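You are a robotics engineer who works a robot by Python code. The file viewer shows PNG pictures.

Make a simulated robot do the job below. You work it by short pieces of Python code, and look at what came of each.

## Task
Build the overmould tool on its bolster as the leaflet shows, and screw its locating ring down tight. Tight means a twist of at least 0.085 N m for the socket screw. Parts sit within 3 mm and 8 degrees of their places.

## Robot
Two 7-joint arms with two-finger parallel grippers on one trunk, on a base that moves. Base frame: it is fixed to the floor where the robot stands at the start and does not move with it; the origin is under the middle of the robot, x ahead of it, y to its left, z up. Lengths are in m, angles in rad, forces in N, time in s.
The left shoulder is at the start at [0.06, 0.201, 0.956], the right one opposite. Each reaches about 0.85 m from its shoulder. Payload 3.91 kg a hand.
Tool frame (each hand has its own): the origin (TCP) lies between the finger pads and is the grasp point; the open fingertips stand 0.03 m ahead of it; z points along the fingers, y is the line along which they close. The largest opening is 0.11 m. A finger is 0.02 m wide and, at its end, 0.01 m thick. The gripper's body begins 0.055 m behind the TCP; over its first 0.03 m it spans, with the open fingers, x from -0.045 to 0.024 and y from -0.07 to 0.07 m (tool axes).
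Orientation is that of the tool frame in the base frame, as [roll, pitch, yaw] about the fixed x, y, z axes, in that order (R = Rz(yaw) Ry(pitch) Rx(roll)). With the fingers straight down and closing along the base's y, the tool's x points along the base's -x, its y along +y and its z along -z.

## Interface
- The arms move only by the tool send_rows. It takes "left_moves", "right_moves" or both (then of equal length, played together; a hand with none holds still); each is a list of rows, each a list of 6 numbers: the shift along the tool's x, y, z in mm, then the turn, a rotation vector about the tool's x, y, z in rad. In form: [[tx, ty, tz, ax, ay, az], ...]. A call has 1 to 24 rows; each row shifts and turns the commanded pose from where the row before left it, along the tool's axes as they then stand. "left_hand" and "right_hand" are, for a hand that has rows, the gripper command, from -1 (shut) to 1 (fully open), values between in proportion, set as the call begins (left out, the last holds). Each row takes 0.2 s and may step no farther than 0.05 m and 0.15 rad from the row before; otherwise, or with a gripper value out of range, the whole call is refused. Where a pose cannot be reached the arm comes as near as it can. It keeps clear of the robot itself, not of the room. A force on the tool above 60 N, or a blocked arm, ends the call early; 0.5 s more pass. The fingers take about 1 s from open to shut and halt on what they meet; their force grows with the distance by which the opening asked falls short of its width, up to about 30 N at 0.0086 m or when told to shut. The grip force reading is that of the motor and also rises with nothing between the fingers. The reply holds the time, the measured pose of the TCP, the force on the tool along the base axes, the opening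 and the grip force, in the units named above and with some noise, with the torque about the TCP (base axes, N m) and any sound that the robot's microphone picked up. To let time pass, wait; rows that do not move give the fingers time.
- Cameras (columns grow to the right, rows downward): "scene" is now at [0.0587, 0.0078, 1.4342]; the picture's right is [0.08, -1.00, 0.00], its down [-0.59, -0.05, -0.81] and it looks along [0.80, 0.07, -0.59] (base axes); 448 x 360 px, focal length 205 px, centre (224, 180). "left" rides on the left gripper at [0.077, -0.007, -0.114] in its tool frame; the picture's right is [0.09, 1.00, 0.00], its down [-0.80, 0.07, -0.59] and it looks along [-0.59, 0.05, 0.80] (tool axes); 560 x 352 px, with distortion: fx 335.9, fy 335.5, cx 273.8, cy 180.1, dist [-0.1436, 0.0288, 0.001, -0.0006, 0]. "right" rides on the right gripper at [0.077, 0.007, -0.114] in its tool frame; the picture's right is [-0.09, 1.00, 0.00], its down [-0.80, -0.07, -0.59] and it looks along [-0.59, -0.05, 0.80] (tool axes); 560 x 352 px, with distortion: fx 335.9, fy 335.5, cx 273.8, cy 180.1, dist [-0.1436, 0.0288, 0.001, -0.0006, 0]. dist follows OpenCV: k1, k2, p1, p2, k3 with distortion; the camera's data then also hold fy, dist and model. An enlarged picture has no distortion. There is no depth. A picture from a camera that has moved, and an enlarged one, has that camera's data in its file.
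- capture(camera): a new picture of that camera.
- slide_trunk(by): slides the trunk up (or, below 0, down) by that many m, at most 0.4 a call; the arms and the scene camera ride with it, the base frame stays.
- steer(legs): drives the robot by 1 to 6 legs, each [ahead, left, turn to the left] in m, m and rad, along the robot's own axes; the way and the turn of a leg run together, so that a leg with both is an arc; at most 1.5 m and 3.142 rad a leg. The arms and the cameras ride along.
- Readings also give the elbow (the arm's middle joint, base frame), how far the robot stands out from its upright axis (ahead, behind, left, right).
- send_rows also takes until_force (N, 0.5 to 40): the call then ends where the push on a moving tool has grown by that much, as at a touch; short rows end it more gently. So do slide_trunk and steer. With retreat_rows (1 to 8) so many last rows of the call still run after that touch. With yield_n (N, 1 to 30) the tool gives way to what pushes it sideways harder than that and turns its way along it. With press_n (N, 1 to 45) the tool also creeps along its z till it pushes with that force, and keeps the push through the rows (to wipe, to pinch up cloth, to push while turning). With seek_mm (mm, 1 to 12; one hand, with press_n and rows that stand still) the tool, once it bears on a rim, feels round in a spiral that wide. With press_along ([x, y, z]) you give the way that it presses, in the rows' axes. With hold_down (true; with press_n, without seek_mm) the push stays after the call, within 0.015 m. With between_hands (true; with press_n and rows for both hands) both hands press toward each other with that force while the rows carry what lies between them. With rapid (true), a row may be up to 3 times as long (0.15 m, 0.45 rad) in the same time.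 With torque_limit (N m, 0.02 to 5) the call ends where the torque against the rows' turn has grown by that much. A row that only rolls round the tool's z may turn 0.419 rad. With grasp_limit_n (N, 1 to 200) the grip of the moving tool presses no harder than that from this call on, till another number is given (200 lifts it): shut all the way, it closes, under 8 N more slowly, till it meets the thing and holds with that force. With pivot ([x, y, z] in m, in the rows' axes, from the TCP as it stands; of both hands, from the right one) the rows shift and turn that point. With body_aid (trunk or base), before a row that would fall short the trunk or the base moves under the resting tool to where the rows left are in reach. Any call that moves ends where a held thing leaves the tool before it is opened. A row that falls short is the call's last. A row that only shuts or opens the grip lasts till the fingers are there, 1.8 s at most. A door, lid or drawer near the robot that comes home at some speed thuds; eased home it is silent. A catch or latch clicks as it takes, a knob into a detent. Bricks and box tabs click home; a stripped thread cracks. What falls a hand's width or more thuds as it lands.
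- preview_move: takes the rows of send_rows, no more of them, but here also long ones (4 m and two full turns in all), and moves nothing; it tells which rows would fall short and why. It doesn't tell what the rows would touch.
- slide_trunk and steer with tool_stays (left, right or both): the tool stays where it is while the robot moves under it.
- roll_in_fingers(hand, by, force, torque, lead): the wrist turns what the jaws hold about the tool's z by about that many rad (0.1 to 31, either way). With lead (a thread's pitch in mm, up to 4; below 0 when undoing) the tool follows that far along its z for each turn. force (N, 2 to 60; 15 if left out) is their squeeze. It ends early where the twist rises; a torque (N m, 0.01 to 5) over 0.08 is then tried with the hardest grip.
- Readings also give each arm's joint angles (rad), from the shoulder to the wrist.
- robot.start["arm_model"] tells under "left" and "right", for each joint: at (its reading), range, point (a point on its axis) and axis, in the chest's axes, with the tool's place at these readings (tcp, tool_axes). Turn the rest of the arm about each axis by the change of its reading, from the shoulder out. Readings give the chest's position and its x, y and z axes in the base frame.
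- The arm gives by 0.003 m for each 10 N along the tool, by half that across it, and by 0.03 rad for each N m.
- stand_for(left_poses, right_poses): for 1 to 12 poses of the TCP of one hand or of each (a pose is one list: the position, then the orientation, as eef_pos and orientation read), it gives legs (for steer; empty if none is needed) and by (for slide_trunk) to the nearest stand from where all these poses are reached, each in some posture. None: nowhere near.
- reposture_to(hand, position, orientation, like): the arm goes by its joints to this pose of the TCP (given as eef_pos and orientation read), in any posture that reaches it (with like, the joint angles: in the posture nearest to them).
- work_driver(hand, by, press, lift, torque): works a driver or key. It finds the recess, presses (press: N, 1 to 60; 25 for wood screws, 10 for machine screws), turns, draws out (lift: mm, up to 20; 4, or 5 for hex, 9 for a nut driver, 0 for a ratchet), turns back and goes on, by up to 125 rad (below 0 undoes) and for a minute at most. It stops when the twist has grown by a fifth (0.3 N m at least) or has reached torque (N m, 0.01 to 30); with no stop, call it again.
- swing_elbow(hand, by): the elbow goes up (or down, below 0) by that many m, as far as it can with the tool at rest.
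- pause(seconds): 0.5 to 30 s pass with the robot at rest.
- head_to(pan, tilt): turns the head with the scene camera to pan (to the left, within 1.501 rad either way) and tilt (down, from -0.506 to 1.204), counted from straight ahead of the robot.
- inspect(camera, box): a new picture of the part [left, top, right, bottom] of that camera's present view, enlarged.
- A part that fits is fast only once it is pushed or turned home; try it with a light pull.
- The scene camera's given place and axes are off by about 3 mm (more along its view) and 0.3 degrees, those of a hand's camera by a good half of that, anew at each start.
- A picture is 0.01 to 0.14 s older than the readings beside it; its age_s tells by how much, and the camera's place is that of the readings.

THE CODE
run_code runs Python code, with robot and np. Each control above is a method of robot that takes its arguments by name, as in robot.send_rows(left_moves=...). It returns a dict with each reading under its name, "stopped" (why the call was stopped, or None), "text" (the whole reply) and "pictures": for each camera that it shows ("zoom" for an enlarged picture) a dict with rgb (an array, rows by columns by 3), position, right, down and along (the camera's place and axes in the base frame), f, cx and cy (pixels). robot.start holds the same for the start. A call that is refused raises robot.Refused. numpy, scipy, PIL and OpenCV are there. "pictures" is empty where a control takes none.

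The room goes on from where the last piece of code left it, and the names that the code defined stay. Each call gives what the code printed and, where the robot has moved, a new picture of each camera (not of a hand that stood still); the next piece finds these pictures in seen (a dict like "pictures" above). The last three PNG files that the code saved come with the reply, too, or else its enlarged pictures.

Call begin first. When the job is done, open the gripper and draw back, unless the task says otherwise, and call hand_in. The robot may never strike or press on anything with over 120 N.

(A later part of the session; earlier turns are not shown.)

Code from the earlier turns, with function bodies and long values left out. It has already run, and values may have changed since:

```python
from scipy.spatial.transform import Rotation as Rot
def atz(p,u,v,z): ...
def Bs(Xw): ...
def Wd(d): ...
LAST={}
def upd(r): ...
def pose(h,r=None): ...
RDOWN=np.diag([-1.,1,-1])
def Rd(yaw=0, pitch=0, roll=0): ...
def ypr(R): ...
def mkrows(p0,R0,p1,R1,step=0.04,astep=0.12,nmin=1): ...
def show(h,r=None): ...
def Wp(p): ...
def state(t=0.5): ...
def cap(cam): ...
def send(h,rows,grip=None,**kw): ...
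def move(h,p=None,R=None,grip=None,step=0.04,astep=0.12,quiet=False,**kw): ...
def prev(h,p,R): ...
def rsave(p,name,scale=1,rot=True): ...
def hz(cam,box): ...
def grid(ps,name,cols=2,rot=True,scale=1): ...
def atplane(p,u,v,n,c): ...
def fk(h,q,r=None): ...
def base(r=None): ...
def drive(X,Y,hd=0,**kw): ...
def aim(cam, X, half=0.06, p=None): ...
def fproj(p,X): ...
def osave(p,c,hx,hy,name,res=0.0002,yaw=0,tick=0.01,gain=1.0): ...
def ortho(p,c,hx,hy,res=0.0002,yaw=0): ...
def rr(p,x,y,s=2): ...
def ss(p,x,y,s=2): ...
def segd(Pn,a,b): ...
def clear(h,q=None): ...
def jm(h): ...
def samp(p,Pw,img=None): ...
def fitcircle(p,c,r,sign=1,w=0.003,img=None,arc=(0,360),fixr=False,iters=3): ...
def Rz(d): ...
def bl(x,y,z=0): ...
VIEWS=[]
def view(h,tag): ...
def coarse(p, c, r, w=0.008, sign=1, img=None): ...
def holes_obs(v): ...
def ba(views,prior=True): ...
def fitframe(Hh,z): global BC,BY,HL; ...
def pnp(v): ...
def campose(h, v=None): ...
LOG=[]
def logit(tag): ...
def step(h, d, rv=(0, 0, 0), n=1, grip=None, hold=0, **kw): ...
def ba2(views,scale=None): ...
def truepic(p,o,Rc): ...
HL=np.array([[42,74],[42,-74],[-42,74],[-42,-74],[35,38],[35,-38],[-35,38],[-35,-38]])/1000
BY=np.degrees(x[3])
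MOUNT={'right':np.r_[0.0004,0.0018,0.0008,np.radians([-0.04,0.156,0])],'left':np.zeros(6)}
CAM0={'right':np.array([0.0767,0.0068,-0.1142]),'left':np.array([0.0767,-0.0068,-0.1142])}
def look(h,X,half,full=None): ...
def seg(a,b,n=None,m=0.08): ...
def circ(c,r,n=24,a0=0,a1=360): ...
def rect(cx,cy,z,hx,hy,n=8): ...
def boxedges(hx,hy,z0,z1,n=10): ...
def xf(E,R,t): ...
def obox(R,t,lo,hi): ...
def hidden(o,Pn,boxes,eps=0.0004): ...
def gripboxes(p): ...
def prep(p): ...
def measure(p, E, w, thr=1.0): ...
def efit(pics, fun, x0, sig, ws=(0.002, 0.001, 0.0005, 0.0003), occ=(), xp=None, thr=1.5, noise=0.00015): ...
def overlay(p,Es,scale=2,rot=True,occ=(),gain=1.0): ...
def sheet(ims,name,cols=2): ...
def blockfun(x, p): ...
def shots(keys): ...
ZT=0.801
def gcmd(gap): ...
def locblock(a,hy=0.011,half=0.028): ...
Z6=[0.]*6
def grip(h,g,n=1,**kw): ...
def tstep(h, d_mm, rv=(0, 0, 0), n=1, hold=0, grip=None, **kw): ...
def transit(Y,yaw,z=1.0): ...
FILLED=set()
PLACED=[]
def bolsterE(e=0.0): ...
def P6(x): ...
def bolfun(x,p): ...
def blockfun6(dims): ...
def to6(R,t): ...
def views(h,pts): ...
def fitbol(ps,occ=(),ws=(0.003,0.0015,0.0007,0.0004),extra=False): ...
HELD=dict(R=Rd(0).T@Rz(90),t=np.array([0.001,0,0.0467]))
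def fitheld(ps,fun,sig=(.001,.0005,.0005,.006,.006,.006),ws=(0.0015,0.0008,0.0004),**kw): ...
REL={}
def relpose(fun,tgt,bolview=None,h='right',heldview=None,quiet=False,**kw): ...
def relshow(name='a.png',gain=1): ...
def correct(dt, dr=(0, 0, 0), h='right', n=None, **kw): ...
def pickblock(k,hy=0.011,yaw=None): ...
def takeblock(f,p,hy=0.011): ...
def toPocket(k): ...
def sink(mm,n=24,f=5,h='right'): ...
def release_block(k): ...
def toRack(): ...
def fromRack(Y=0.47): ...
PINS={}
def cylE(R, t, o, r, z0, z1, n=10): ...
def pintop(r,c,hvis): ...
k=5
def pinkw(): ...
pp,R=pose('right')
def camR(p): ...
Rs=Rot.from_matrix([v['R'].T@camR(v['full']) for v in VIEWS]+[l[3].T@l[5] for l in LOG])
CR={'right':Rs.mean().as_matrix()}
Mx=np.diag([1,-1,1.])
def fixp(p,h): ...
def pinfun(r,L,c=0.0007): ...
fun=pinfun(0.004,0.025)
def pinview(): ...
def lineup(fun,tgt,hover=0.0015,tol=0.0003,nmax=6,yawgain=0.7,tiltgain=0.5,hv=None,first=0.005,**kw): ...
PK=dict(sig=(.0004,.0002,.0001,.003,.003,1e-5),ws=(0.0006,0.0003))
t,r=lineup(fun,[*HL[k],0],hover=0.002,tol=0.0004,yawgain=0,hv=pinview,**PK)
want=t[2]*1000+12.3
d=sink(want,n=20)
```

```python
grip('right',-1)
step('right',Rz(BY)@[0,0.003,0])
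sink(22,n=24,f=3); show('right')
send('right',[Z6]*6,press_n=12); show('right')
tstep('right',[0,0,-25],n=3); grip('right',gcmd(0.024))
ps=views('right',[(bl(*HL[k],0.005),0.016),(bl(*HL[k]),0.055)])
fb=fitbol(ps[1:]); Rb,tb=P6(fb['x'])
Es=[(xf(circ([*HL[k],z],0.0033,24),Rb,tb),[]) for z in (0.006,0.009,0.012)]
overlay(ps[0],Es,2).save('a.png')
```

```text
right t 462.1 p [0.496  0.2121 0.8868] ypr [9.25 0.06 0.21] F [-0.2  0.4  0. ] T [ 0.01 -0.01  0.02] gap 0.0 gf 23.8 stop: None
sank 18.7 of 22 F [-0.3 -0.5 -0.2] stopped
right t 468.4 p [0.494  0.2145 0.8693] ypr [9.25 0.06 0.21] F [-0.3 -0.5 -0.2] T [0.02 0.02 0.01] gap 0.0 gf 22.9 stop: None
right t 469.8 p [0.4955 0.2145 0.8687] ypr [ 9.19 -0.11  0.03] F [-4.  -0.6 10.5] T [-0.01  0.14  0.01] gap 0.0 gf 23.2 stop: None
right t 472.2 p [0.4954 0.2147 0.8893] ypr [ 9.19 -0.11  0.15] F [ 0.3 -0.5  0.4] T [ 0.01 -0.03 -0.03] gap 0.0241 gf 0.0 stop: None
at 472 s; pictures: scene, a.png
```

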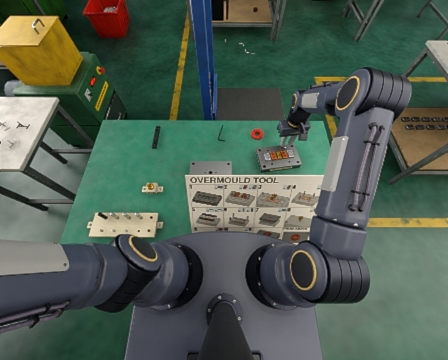

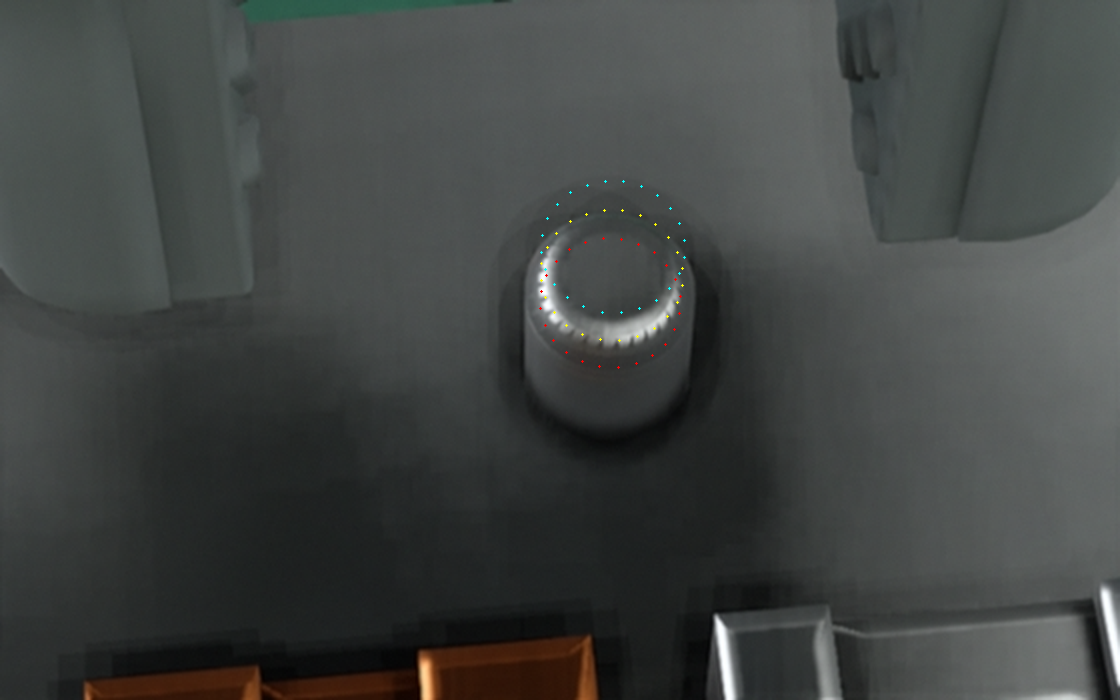

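```python
def addpin(k,r,h):
    FILLED.add(('h',k)); PLACED.append(([HL[k][0]-r,HL[k][1]-r,0],[HL[k][0]+r,HL[k][1]+r,h]))
addpin(5,0.004,0.009)
def pickpin(n,r,ztop,depth,gap,L):
    X=PINS[n]
    move('right',[X[0],X[1],0.96],Rd(0,0),grip=gcmd(gap),quiet=True); move('right',[X[0],X[1],ztop+0.042],Rd(0,0),quiet=True); state()
    p=look('right',[X[0],X[1],ztop-0.006],0.016)
    fn=pintop(r,0.0009,ztop-0.811)
    f=efit([p],fn,[X[0],X[1],ztop,0,0,0],[.003,.003,.0003,.004,.004,1e-4],ws=(0.002,0.0012,0.0006))
    d=p['tR'].T@(f['x'][:3]-p['tp'])*1000; print(n,f['x'][:3],round(f['inl'],2),d)
    im=overlay(p,[fn(f['x'],p)],1.5)
    assert abs(d[0])<3.5 and abs(d[1])<3.5
    tstep('right',[d[0],d[1],0]); rr_=tstep('right',[0,0,d[2]-(30-depth)],n=8,until_force=5); assert not rr_['stopped']
    grip('right',-1); assert LAST['right_finger_gap']>2*r-0.003
    ztool=pose('right')[0][2]-ztop
    HELD['R']=RDOWN.copy(); HELD['t']=np.array([0.0,0,ztool+L])
    tstep('right',[0,0,-15],n=6); tstep('right',[0,0,-60],n=4); state()
    pp,R=pose('right'); p2=look('right',pp+R@(HELD['t']-[0,0,L/2]),max(0.014,L*0.4))
    fh=fitheld([p2],pinfun(r,L),sig=(.0015,.0002,.0003,.003,.003,1e-5),ws=(0.0015,0.0008,0.0004)); HELD['t']=fh['tt'].copy(); print('held',fh['tt']*1000,fh['n'],fh['inl'])
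    return [im,overlay(p2,[pinfun(r,L)(fh['x'],p2)],1.5)]
def putdowel(k):
    fromRack(0.47)
    move('right',bl(*HL[k],HELD['t'][2]+0.03),Rd(BY,0),quiet=True); jm('right')
    t,r=lineup(fun,[*HL[k],0],hover=0.002,tol=0.0004,yawgain=0,hv=pinview,**PK)
    im=overlay(REL['ps'][0],[bolfun(REL['fb']['x'],None),fun(REL['fh']['x'],REL['ps'][0])],1.5,occ=REL['occ'])
    want=(t[2]+HELD['t'][2]-0.031)*1000
    d=sink(want,n=20); assert d>want-2.5
    grip('right',gcmd(0.022)); tstep('right',[0,0,-25],n=3); state()
    ps=views('right',[(bl(*HL[k],0.005),0.016),(bl(*HL[k]),0.055)])
    addpin(k,0.004,0.009); fb=fitbol(ps[1:]); Rb,tb=P6(fb['x'])
    return [im,overlay(ps[0],[(xf(circ([*HL[k],0.0087],0.0033,24),Rb,tb),[])],1.5)]
toRack(); ims=pickpin('d2',0.004,0.826,10,0.024,0.025); ims+=putdowel(4); sheet(ims,'a.png')
```

```text
base [-0.0839  0.7353  0.006 ] stop: None
right q [-0.208, 0.75, -0.257, 1.459, -0.211, 0.965, 0.143] elbow [0.2043 0.4953 1.3822] {'upper': np.float64(0.174), 'fore': np.float64(0.188), 'hand': np.float64(0.175), 'cam': np.float64(0.123)} chest 1.1347
base [-0.3321  0.74   -0.005 ] stop: None
right q [-0.71, 1.054, -0.18, 1.168, -0.141, 1.133, 0.681] elbow [-0.0473  0.6597  1.3589] {'upper': np.float64(0.349), 'fore': np.float64(0.244), 'hand': np.float64(0.149), 'cam': np.float64(0.26)} chest 1.136
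right t 484.9 p [0.1745 0.8385 1.0197] ypr [-0.03 -0.11  0.09] F [-0.1 -0.  -0.2] T [-0.01 -0.    0.01] gap 0.0241 gf 0.0 stop: None
d2 [0.1287 0.8393 0.8261] 0.71 [ 1.7861 -0.0689 42.7167]
right t 491.3 p [0.1279 0.8398 0.8468] ypr [-0.03  0.23 -0.32] F [-0.5 -1.8 -0.5] T [-0.03 -0.01  0.02] gap 0.0066 gf 30.0 stop: None
held [-1.0072 -0.012  45.6585] 28 0.9642857142857143
base [-0.0832  0.7342  0.005 ] stop: None
base [-0.0901  0.471   0.001 ] stop: None
right q [-0.206, 0.759, -0.257, 1.445, -0.213, 0.967, 0.15] elbow [0.1975 0.2292 1.3802] {'upper': np.float64(0.177), 'fore': np.float64(0.185), 'hand': np.float64(0.172), 'cam': np.float64(0.12)} chest 1.1339
right q [-0.134, 1.0, -0.206, 1.333, -0.243, 0.843, 0.021] elbow [0.2528 0.2432 1.3183] {'upper': np.float64(0.14), 'fore': np.float64(0.146), 'hand': np.float64(0.186), 'cam': np.float64(0.143)} chest 1.1339
off mm [-0.33 -0.11 30.29] deg [-0.07  0.33  0.06] | held [-1.02 -0.02 45.65] 28 1.0 | bol [ 0.6 -0.2 -0.3] 82 0.89 F [-0.9 -0.1  0.1]
off mm [ 1.36 -0.16  4.48] deg [ 0.33 -0.11  0.06] | held [-0.97 -0.02 45.64] 28 0.96 | bol [ 0.1  0.5 -0.2] 70 0.84 F [ 0.1 -0.1 -1.4]
off mm [0.41 0.52 2.72] deg [ 0.26 -0.07  0.03] | held [-0.99 -0.02 45.64] 28 0.93 | bol [-0.5 -0.4  0.1] 68 0.84 F [ 0.1 -0.1  0.7]
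off mm [0.3  0.08 1.79] deg [ 0.3  -0.1   0.04] | held [-0.97 -0.02 45.64] 28 1.0 | bol [-0.7  0.2 -0.3] 66 0.77 F [ 0.1 -0.3  0.9]
sank 15.6 of 16.4 F [ 0.4 -1.9  0.9] 
right t 520.7 p [0.4821 0.2869 0.8619] ypr [9.42 0.17 0.09] F [ 0.5 -0.1  0.7] T [-0.01 -0.03 -0.02] gap 0.022 gf 0.0 stop: None
at 522 s; pictures: scene, right, left, a.png
```

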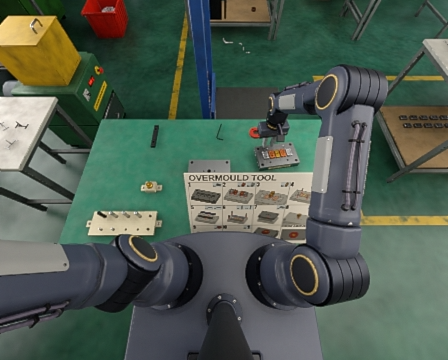

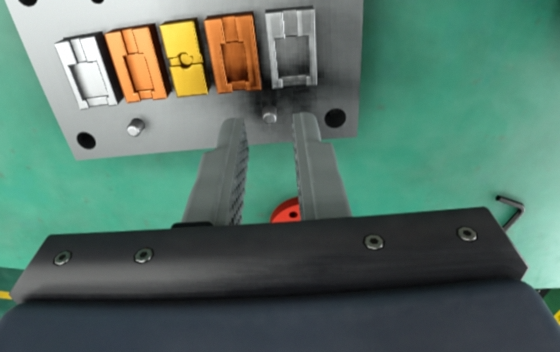

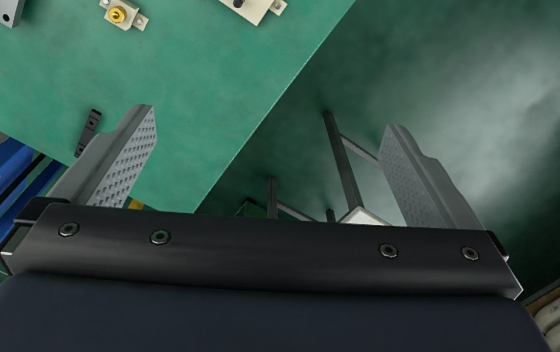

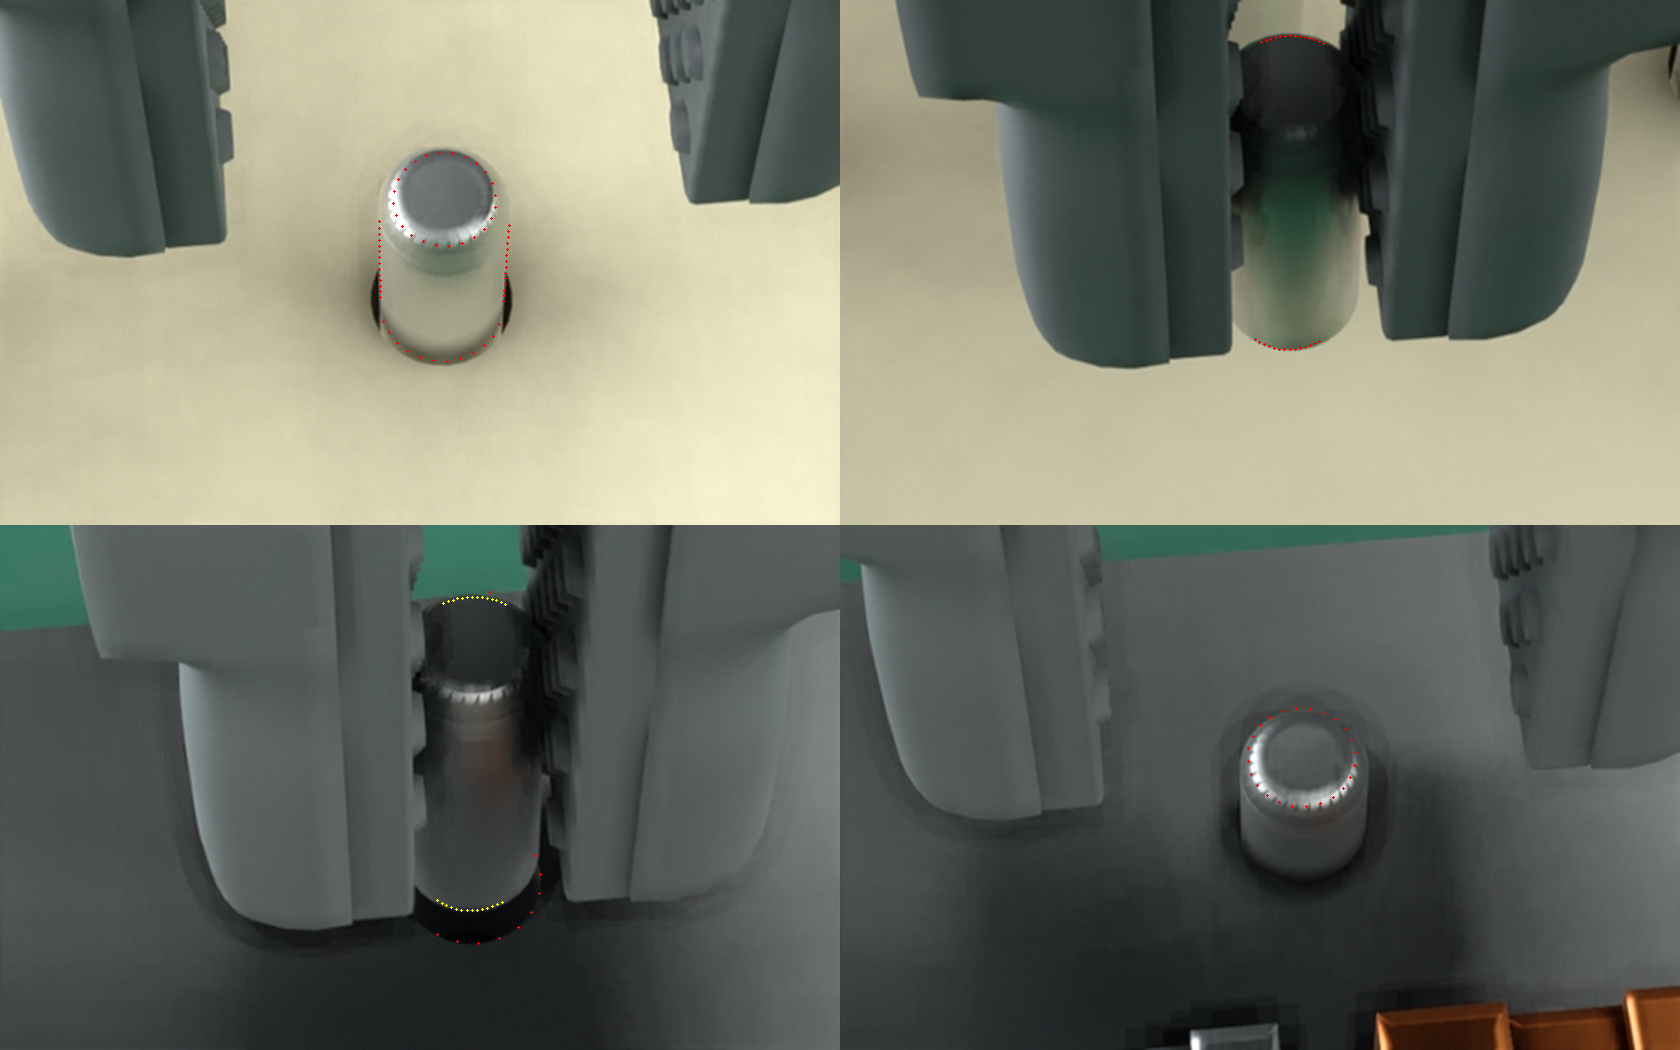

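```python
toRack(); ims=pickpin('d3',0.004,0.826,10,0.024,0.025); ims+=putdowel(7); sheet(ims,'a.png')
```

```text
base [-0.0826  0.7341 -0.004 ] stop: None
right q [-0.199, 0.775, -0.244, 1.419, -0.215, 0.979, 0.141] elbow [0.2042 0.4989 1.3805] {'upper': np.float64(0.174), 'fore': np.float64(0.189), 'hand': np.float64(0.181), 'cam': np.float64(0.128)} chest 1.1351
base [-0.332   0.7388  0.003 ] stop: None
right q [-0.705, 1.066, -0.175, 1.143, -0.147, 1.141, 0.677] elbow [-0.044   0.6566  1.3552] {'upper': np.float64(0.344), 'fore': np.float64(0.243), 'hand': np.float64(0.148), 'cam': np.float64(0.258)} chest 1.135
right t 534.0 p [0.1767 0.8409 1.0189] ypr [ 0.31 -0.11 -0.03] F [-0.2  1.  -1.1] T [ 0.03 -0.01 -0.02] gap 0.022 gf 0.1 stop: None
d3 [0.1285 0.8841 0.8261] 0.67 [-0.0626  0.343  42.4268]
right t 540.7 p [0.1283 0.884  0.846 ] ypr [-0.15  0.06  0.03] F [0.2 0.3 0.6] T [ 0.02 -0.01 -0.02] gap 0.0065 gf 30.2 stop: None
held [-0.1568 -0.0027 44.8614] 28 1.0
base [-0.0907  0.7346 -0.001 ] stop: None
base [-0.0837  0.4682  0.    ] stop: None
right q [-0.211, 0.771, -0.246, 1.431, -0.216, 0.974, 0.161] elbow [0.2043 0.2306 1.3801] {'upper': np.float64(0.172), 'fore': np.float64(0.189), 'hand': np.float64(0.181), 'cam': np.float64(0.127)} chest 1.1342
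right q [0.002, 0.824, -0.227, 1.599, -0.281, 0.698, -0.101] elbow [0.2224 0.1882 1.3527] {'upper': np.float64(0.159), 'fore': np.float64(0.12), 'hand': np.float64(0.135), 'cam': np.float64(0.088)} chest 1.1342
off mm [-0.54  1.22 30.98] deg [-0.04  0.16 -0.24] | held [-0.14 -0.   44.85] 28 1.0 | bol [-0.2  1.3  0.2] 110 0.72 F [-0.5  0.   0.8]
off mm [-0.47 -0.17  5.73] deg [ 0.    0.16 -0.25] | held [-0.07  0.   44.84] 28 0.75 | bol [ 0.6  0.1 -0.6] 91 0.71 F [-1.3  0.2 -0.2]
off mm [ 0.43 -0.03  4.15] deg [-0.    0.17 -0.24] | held [-0.08  0.   44.84] 28 0.71 | bol [ 1.2 -0.6 -0.6] 92 0.73 F [ 0.5  0.3 -0.1]
off mm [-0.85 -0.55  2.43] deg [-0.02  0.14 -0.25] | held [-0.06  0.   44.85] 28 0.5 | bol [-0.3  0.5 -0.8] 85 0.67 F [-0.5 -0.2  0.1]
off mm [ 0.11 -0.34  1.8 ] deg [-0.03  0.12 -0.25] | held [-0.06  0.01 44.85] 28 0.54 | bol [-0.5  0.1 -0.6] 87 0.67 F [ 0.3 -0.2  0.5]
sank 15.2 of 15.7 F [ 0.2 -1.3  0.1] 
right t 571.9 p [0.4263 0.2008 0.8616] ypr [ 9.08 -0.11 -0.09] F [-0.8  0.7  0. ] T [-0.03  0.03  0.  ] gap 0.0213 gf 0.0 stop: None
at 573 s; pictures: scene, right, left, a.png
```

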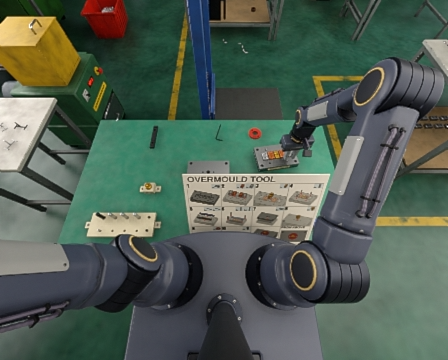

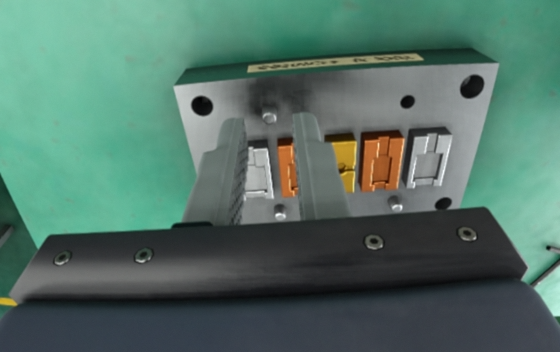

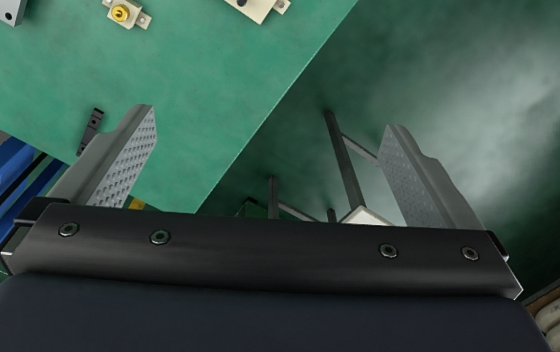

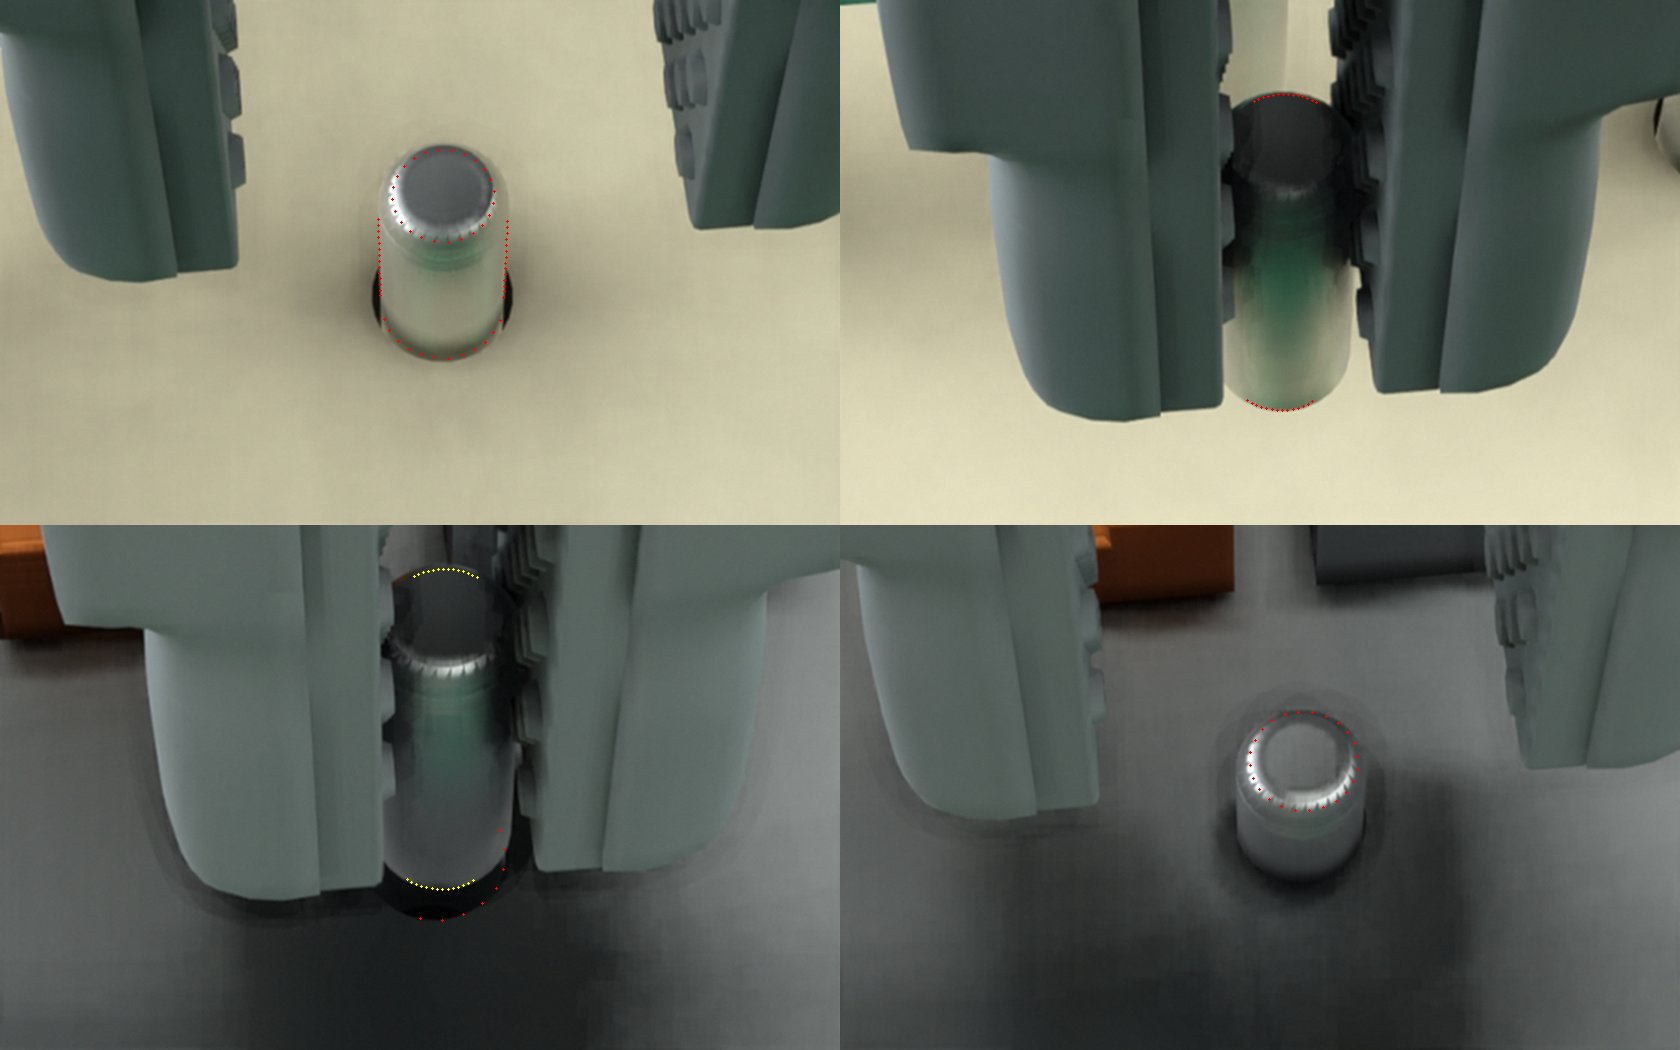

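```python
toRack(); ims=pickpin('d4',0.004,0.826,10,0.024,0.025); ims+=putdowel(6); sheet(ims,'a.png')
```

```text
base [-0.0895  0.7311  0.007 ] stop: None
right q [-0.202, 0.757, -0.237, 1.443, -0.23, 0.976, 0.155] elbow [0.2028 0.49   1.3807] {'upper': np.float64(0.177), 'fore': np.float64(0.188), 'hand': np.float64(0.174), 'cam': np.float64(0.123)} chest 1.1357
base [-0.3285  0.7402 -0.006 ] stop: None
right q [-0.702, 1.079, -0.162, 1.121, -0.157, 1.157, 0.684] elbow [-0.0407  0.6645  1.3513] {'upper': np.float64(0.338), 'fore': np.float64(0.243), 'hand': np.float64(0.149), 'cam': np.float64(0.258)} chest 1.135
right t 585.3 p [0.1828 0.8429 1.0181] ypr [-0.26 -0.06 -0.21] F [0.6 0.7 0. ] T [0.01 0.01 0.01] gap 0.0213 gf 0.1 stop: None
d4 [0.1277 0.9288 0.8261] 0.67 [-0.6795 -0.7387 42.8559]
right t 592.1 p [0.1285 0.9304 0.8454] ypr [ 0.2  -0.11 -0.03] F [ 0.3 -0.7  0.5] T [-0.03 -0.    0.01] gap 0.0066 gf 29.5 stop: None
held [-0.0767 -0.029  44.2833] 28 0.8928571428571429
base [-0.0862  0.7315 -0.003 ] stop: None
base [-0.0882  0.4727  0.    ] stop: None
right q [-0.197, 0.766, -0.236, 1.426, -0.227, 0.988, 0.154] elbow [0.2009 0.2309 1.3797] {'upper': np.float64(0.176), 'fore': np.float64(0.189), 'hand': np.float64(0.177), 'cam': np.float64(0.125)} chest 1.1352
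right q [-0.143, 0.852, -0.225, 1.658, -0.297, 0.661, 0.063] elbow [0.2211 0.229  1.3565] {'upper': np.float64(0.163), 'fore': np.float64(0.114), 'hand': np.float64(0.125), 'cam': np.float64(0.077)} chest 1.1352
off mm [-0.43  0.83 31.31] deg [0.03 0.18 0.14] | held [-0.1  -0.04 44.27] 28 0.96 | bol [-0.   0.5 -0.1] 97 0.84 F [-0.9  0.2 -0.4]
off mm [ 0.1  -0.49  3.99] deg [-0.01  0.1   0.11] | held [-0.03 -0.03 44.26] 28 0.82 | bol [-0.4  0.3 -0.5] 76 0.95 F [-0.7  0.1  0.4]
off mm [ 0.81 -0.2   2.27] deg [-0.02  0.11  0.13] | held [-0.05 -0.02 44.26] 28 0.64 | bol [-0.6 -0.3 -0.4] 76 0.92 F [0.4 1.1 0.1]
off mm [-0.46 -0.65  1.69] deg [0.01 0.17 0.13] | held [-0.05 -0.03 44.26] 28 0.71 | bol [-0.9  0.5 -0.5] 73 0.81 F [ 0.2 -0.6  0.1]
off mm [ 0.55 -0.2   1.93] deg [-0.03  0.13  0.13] | held [-0.04 -0.02 44.26] 28 0.75 | bol [-0.3 -0.6 -0.5] 76 0.91 F [-0.1  0.4  1. ]
off mm [ 0.53 -0.26  1.94] deg [-0.04  0.12  0.11] | held [-0.05 -0.03 44.26] 28 0.79 | bol [-0.3 -0.6 -0.5] 75 0.91 F [0.9 0.5 0.9]
off mm [-0.48  0.4   2.23] deg [-0.01  0.13  0.12] | held [-0.04 -0.02 44.26] 28 0.68 | bol [-0.7 -0.3 -0.4] 75 0.85 F [-0.3 -0.2 -0.3]
off mm [-0.54  0.41  2.24] deg [-0.02  0.12  0.12] | held [-0.01 -0.01 44.27] 28 0.71 | bol [-0.6 -0.3 -0.4] 76 0.84 F [0.8 0.4 0.2]
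sank 14.5 of 15.5 F [ 1.9 -0.3  0.2] 
right t 625.6 p [0.4126 0.2752 0.861 ] ypr [ 9.42  0.11 -0.15] F [-0.6 -0.2  0.6] T [0.01 0.03 0.  ] gap 0.0218 gf 0.1 stop: None
at 627 s; pictures: scene, right, left, a.png
```

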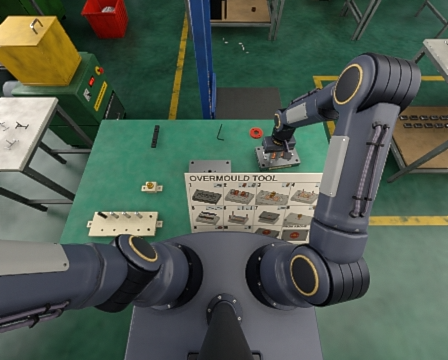

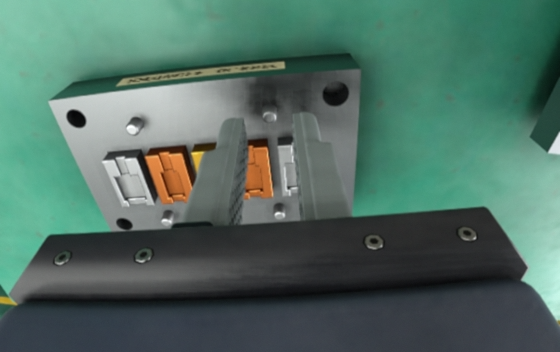

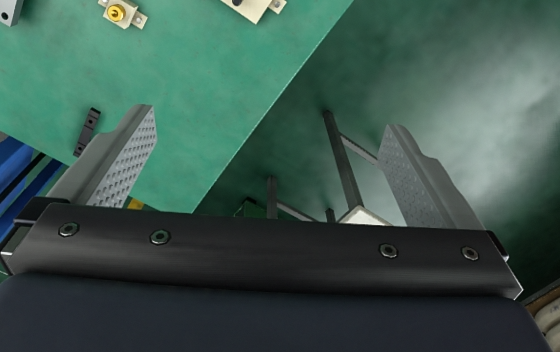

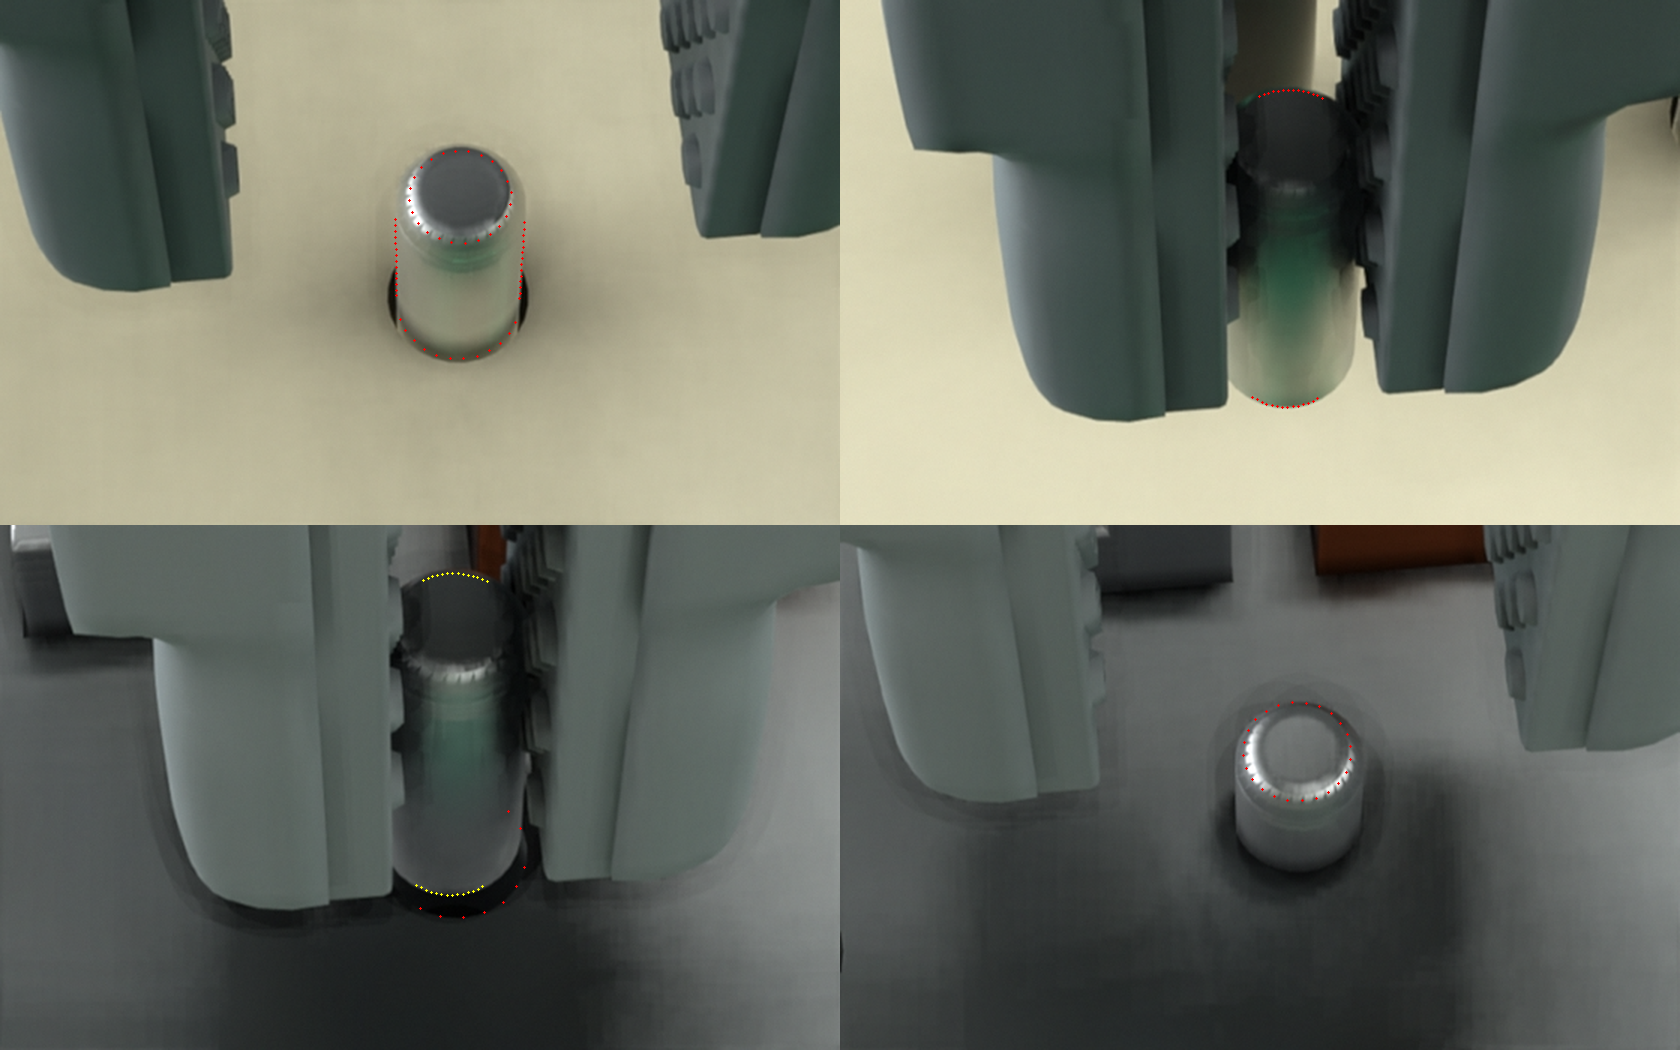

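```python
def toRight():
    pp,R=pose('right'); move('right',[pp[0],pp[1],1.02],None,quiet=True)
    move('right',[0.46,0.2,1.02],Rd(0,0),quiet=True)
    move('right',[0.42,-0.02,1.02],Rd(0,0),quiet=True); jm('right')
    drive(-0.36,0.47); jm('right'); show('right')
toRight()
drive(-0.36,0.32,tool_stays='right'); jm('right'); show('right')
move('right',[0.11,0.02,1.0],Rd(0,0),grip=1); state()
pA=look('right',[0.135,0.10,0.81],0.09)
sA=aim('scene',[0.17,0.14,0.92],0.2)
osave(pA,[0.135,0.10,0.811],0.09,0.09,'a.png',res=0.0002); rsave(sA,'b.png',2,rot=False)
```

```text
right q [0.363, 0.665, -0.244, 1.176, -0.164, 1.129, -0.489] elbow [0.1691 0.1123 1.3604] {'upper': np.float64(0.18), 'fore': np.float64(0.203), 'hand': np.float64(0.171), 'cam': np.float64(0.181)} chest 1.1352
base [-0.3639  0.4719  0.002 ] stop: None
right q [0.361, 0.668, -0.244, 1.173, -0.164, 1.129, -0.487] elbow [-0.1074  0.1108  1.3574] {'upper': np.float64(0.387), 'fore': np.float64(0.196), 'hand': np.float64(0.097), 'cam': np.float64(0.215)} chest 1.1341
right t 633.5 p [ 0.1464 -0.0226  1.0219] ypr [ 0.14  0.11 -0.03] F [-0.  -0.2  0.2] T [ 0.02 -0.01  0.  ] gap 0.0218 gf 0.0 stop: None
base [-0.3605  0.3222  0.003 ] stop: None
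right q [0.045, 0.578, -0.255, 1.51, -0.243, 0.988, -0.133] elbow [-0.1151  0.0157  1.3988] {'upper': np.float64(0.423), 'fore': np.float64(0.193), 'hand': np.float64(0.093), 'cam': np.float64(0.212)} chest 1.1345
right t 637.2 p [ 0.1459 -0.0191  1.0224] ypr [ 0.14  0.11 -0.15] F [-0.5 -0.1  0.1] T [ 0.01  0.02 -0.05] gap 0.0218 gf 0.1 stop: None
right t 638.3 p [0.1095 0.0185 1.0003] ypr [0.08 0.11 0.15] F [-0.   0.1  1.6] T [-0.05  0.01 -0.01] gap 0.1098 gf 0.2 stop: None
at 639 s; pictures: scene, right, left, a.png, b.png
```

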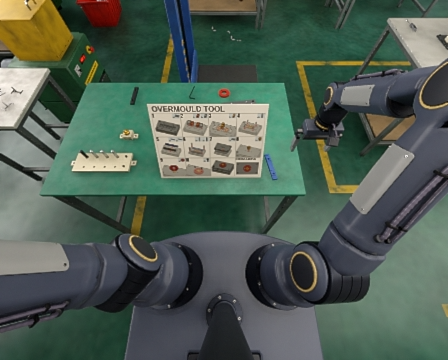

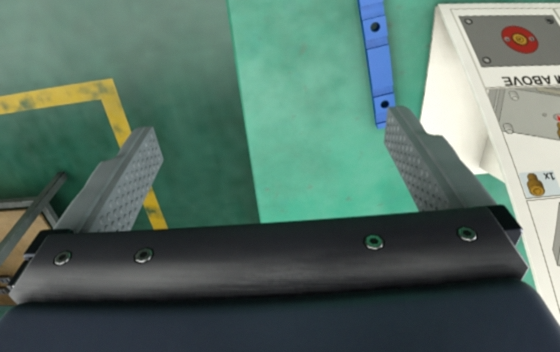

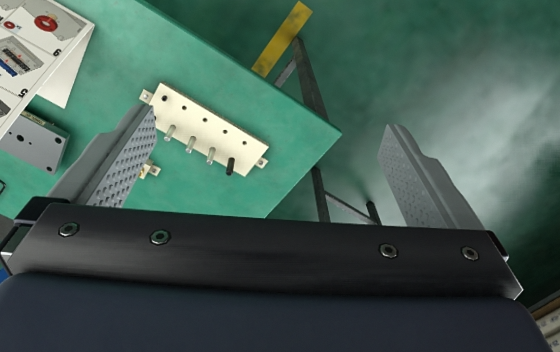

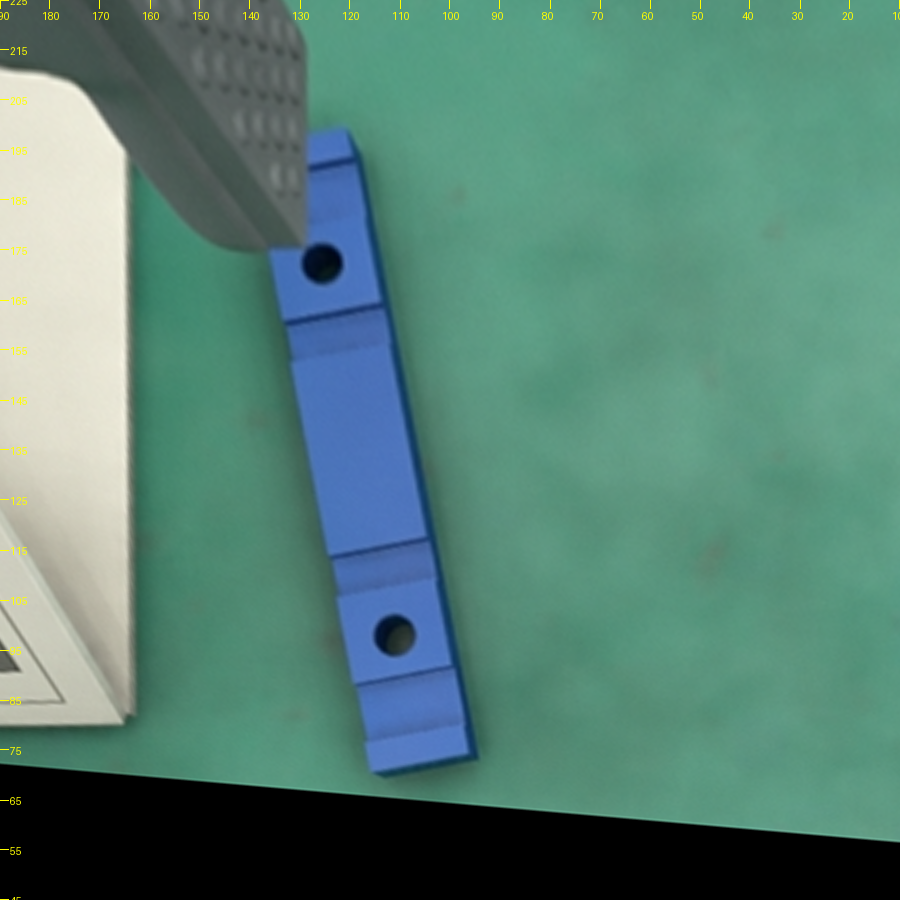

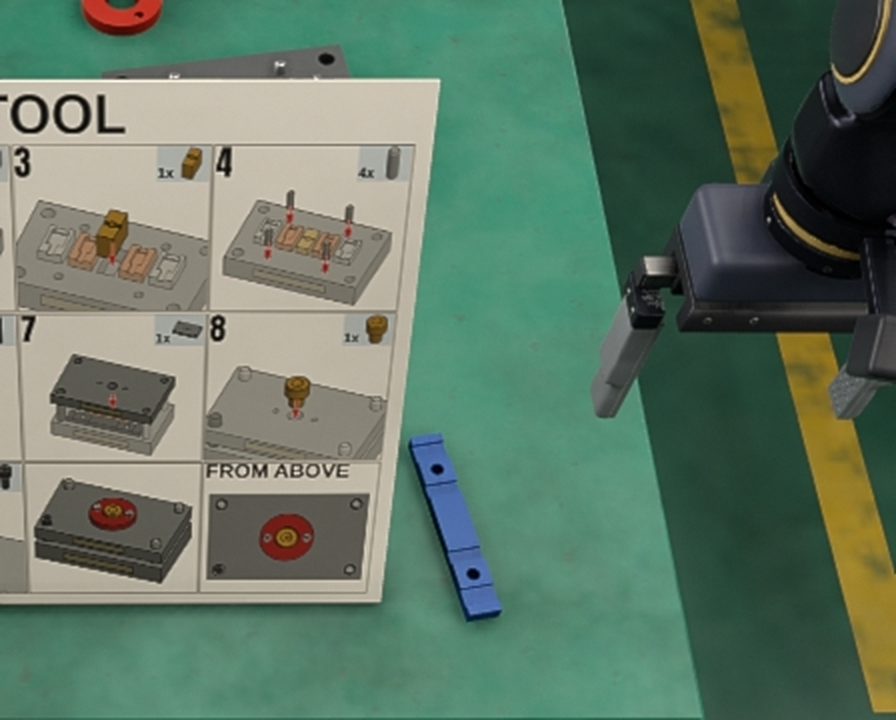

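```python
print(atz(sA,382/2,603/2,0.801),atplane(sA,440/2,79/2,[0,1,0],0.168),atplane(sA,440/2,79/2,[0,0,1],1.06))
_t=np.linspace(0,1,60); _y=np.linspace(0.165,0.589,60)
LEAF=np.array([[0.079+0.153*t,y,0.80+0.26*t] for t in _t for y in _y]+[[0.08+0.19*t,y,0.803] for t in _t[::3] for y in _y]+[[0.27-0.09*t,0.378,0.80+0.17*t] for t in _t])
def boxd(Pn,R,t,lo,hi):
    q=(Pn-t)@R; return np.linalg.norm(np.maximum(np.maximum(np.array(lo)-q,q-np.array(hi)),0),axis=1).min()
def handclear(p,R,gap,Pn=None):
    Pn=LEAF if Pn is None else Pn; g=gap/2; p=np.array(p,float)
    return dict(fing=round(boxd(Pn,R,p,[-.011,-g-.02,-.055],[.011,g+.02,.03]),3),body=round(boxd(Pn,R,p,[-.045,-.07,-.125],[.03,.07,-.055]),3),wrist=round(boxd(Pn,R,p,[-.05,-.05,-.26],[.05,.05,-.12]),3),cam=round(boxd(Pn,R,p,[0,-.035,-.16],[.105,.035,-.09]),3))
Rg=Rd(11,30); tip=np.array([0.135,0.118,0.8078])+Rz(11)@[-0.004,0,0]
for back in (0,0.03,0.06,0.1):
    print(back,handclear(tip-Rg[:,2]*(0.03+back),Rg,0.036))
move('right',[0.03,0.04,0.97],Rg,grip=gcmd(0.036)); jm('right')
move('right',tip-Rg[:,2]*0.075,Rg,step=0.02); jm('right'); state()
def railE(h=0.010):
    return np.vstack([seg((s*0.01,-0.064,z),(s*0.01,0.064,z),30,0.02) for s in (1,-1) for z in (0,h)]+[seg((-0.01,s*0.064,z),(0.01,s*0.064,z),6) for s in (1,-1) for z in (0,h)]+[circ([0,s*0.038,h],0.0041,20) for s in (1,-1)])
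def railfun(x,p):
    R,t=P6(x); return xf(railE(x[6] if len(x)>6 else RH),R,t),[obox(R,t,[-0.01,-0.064,0],[0.01,0.064,RH])]
RH=0.010
p=look('right',[0.135,0.118,0.81],0.05)
f=efit([p],railfun,[0.135,0.118,ZT,0,0,np.radians(101),0.01],[.003,.003,.0005,.002,.002,.05,.001],ws=(0.002,0.0012,0.0006)); print(f['x'],np.degrees(f['x'][5]),f['inl'])
overlay(p,[railfun(f['x'],p)],2).save('a.png')
```

```text
[0.08   0.1655 0.801 ] [0.2284 0.168  1.066 ] [0.2349 0.1662 1.06  ]
0 {'fing': np.float64(0.012), 'body': np.float64(0.019), 'wrist': np.float64(0.072), 'cam': np.float64(0.073)}
0.03 {'fing': np.float64(0.013), 'body': np.float64(0.045), 'wrist': np.float64(0.098), 'cam': np.float64(0.098)}
0.06 {'fing': np.float64(0.019), 'body': np.float64(0.071), 'wrist': np.float64(0.124), 'cam': np.float64(0.124)}
0.1 {'fing': np.float64(0.05), 'body': np.float64(0.105), 'wrist': np.float64(0.159), 'cam': np.float64(0.158)}
right t 640.4 p [0.0303 0.043  0.9705] ypr [10.97 30.14 -0.38] F [-1.1  0.4  0.7] T [-0.03 -0.02 -0.02] gap 0.0365 gf 0.0 stop: None
right q [0.166, 0.311, -0.222, 2.365, -0.428, -0.106, -0.206] elbow [-0.1996 -0.0062  1.432 ] {'upper': np.float64(0.432), 'fore': np.float64(0.277), 'hand': np.float64(0.128), 'cam': np.float64(0.266)} chest 1.1345
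right t 642.4 p [0.0934 0.1088 0.8728] ypr [10.79 29.91  0.15] F [-0.   0.1  0.9] T [-0.    0.03 -0.02] gap 0.0365 gf 0.1 stop: None
right q [-0.073, 0.822, -0.314, 2.166, -0.175, -0.37, -0.182] elbow [-0.0527  0.0593  1.3589] {'upper': np.float64(0.359), 'fore': np.float64(0.155), 'hand': np.float64(0.011), 'cam': np.float64(0.143)} chest 1.1345
[ 0.1347  0.1188  0.8008 -0.0003  0.0014  1.7635  0.0092] 101.04297627390936 0.85
at 643 s; pictures: scene, right, a.png
```

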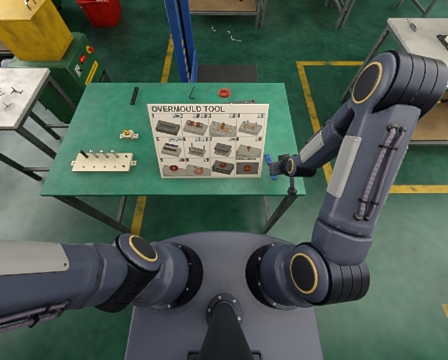

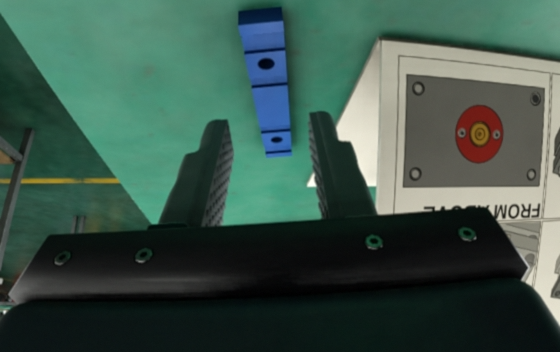

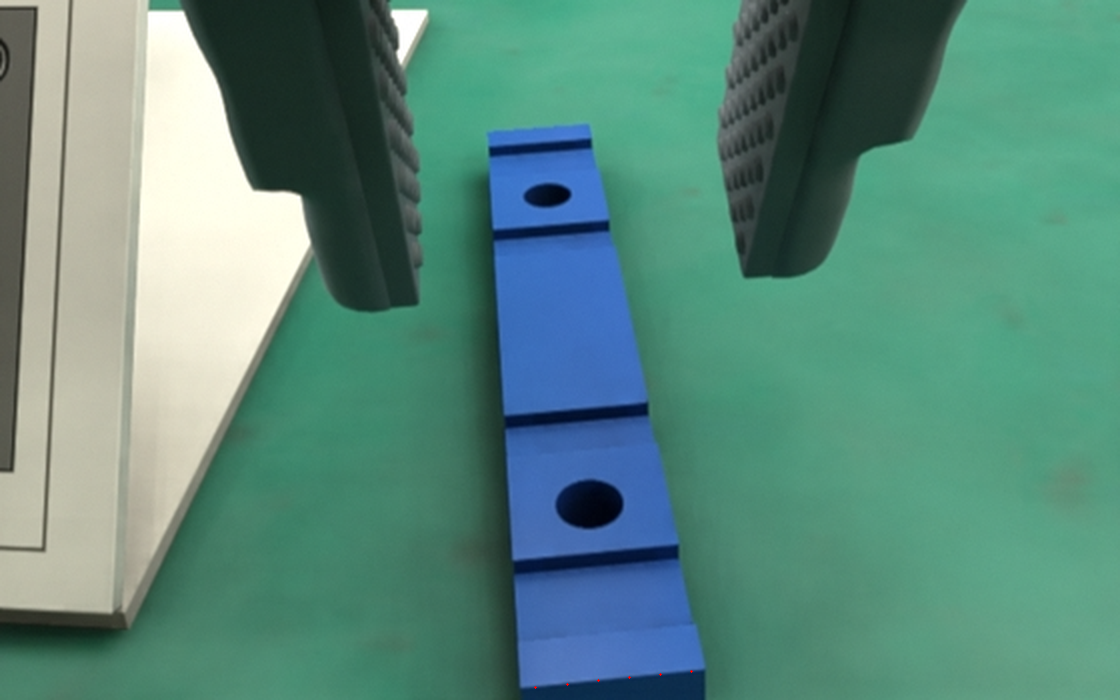

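```python
RH=0.009
tip=np.r_[f['x'][:2],0.8075]+Rz(11)@[-0.004,0,0]
d=tip-Rg[:,2]*0.03-p['tp']; print(d)
r=step('right',d,n=14,until_force=4); show('right')
if not r['stopped']:
    grip('right',-1)
    step('right',[0,0,0.006],n=3); show('right')
    step('right',[-0.005,-0.065,0],n=6); state(); show('right')
    rsave(look('right',[0.13,0.053,0.81],0.05),'a.png',2)
    sink(10,n=16,f=3); grip('right',gcmd(0.036)); tstep('right',[0,0,-50],n=4); show('right')
```

```text
[ 0.023   0.0052 -0.0375]
right t 646.1 p [0.1171 0.1154 0.8333] ypr [10.85 29.91  0.32] F [ 0.3  0.2 -0.5] T [0.01 0.   0.01] gap 0.0365 gf 0.0 stop: None
right t 647.6 p [0.1167 0.1152 0.8329] ypr [10.85 29.79  0.32] F [ 0.1  0.  -0.2] T [-0.    0.03  0.01] gap 0.0189 gf 30.3 stop: None
right t 648.5 p [0.1159 0.1144 0.8389] ypr [10.85 29.79  0.32] F [ 1.1  0.5 -0.9] T [ 0.02  0.05 -0.01] gap 0.0189 gf 30.2 stop: None
right t 650.6 p [0.1111 0.0482 0.8402] ypr [10.85 29.79  0.32] F [-1.1 -0.6 -0.2] T [-0.02 -0.01 -0.01] gap 0.0189 gf 30.5 stop: None
sank 7.6 of 10 F [-0.4  0.1 -1.7] stopped
right t 656.1 p [0.1124 0.0473 0.8337] ypr [10.79 29.68  0.32] F [-0.1 -0.5 -0.3] T [ 0.01 -0.01 -0.02] gap 0.0362 gf 0.1 stop: None
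right t 657.4 p [0.088 0.044 0.876] ypr [10.79 29.68  0.32] F [ 0.7  0.4 -0.4] T [ 0.01  0.01 -0.05] gap 0.0362 gf 0.0 stop: None
at 657 s; pictures: scene, right, a.png
```

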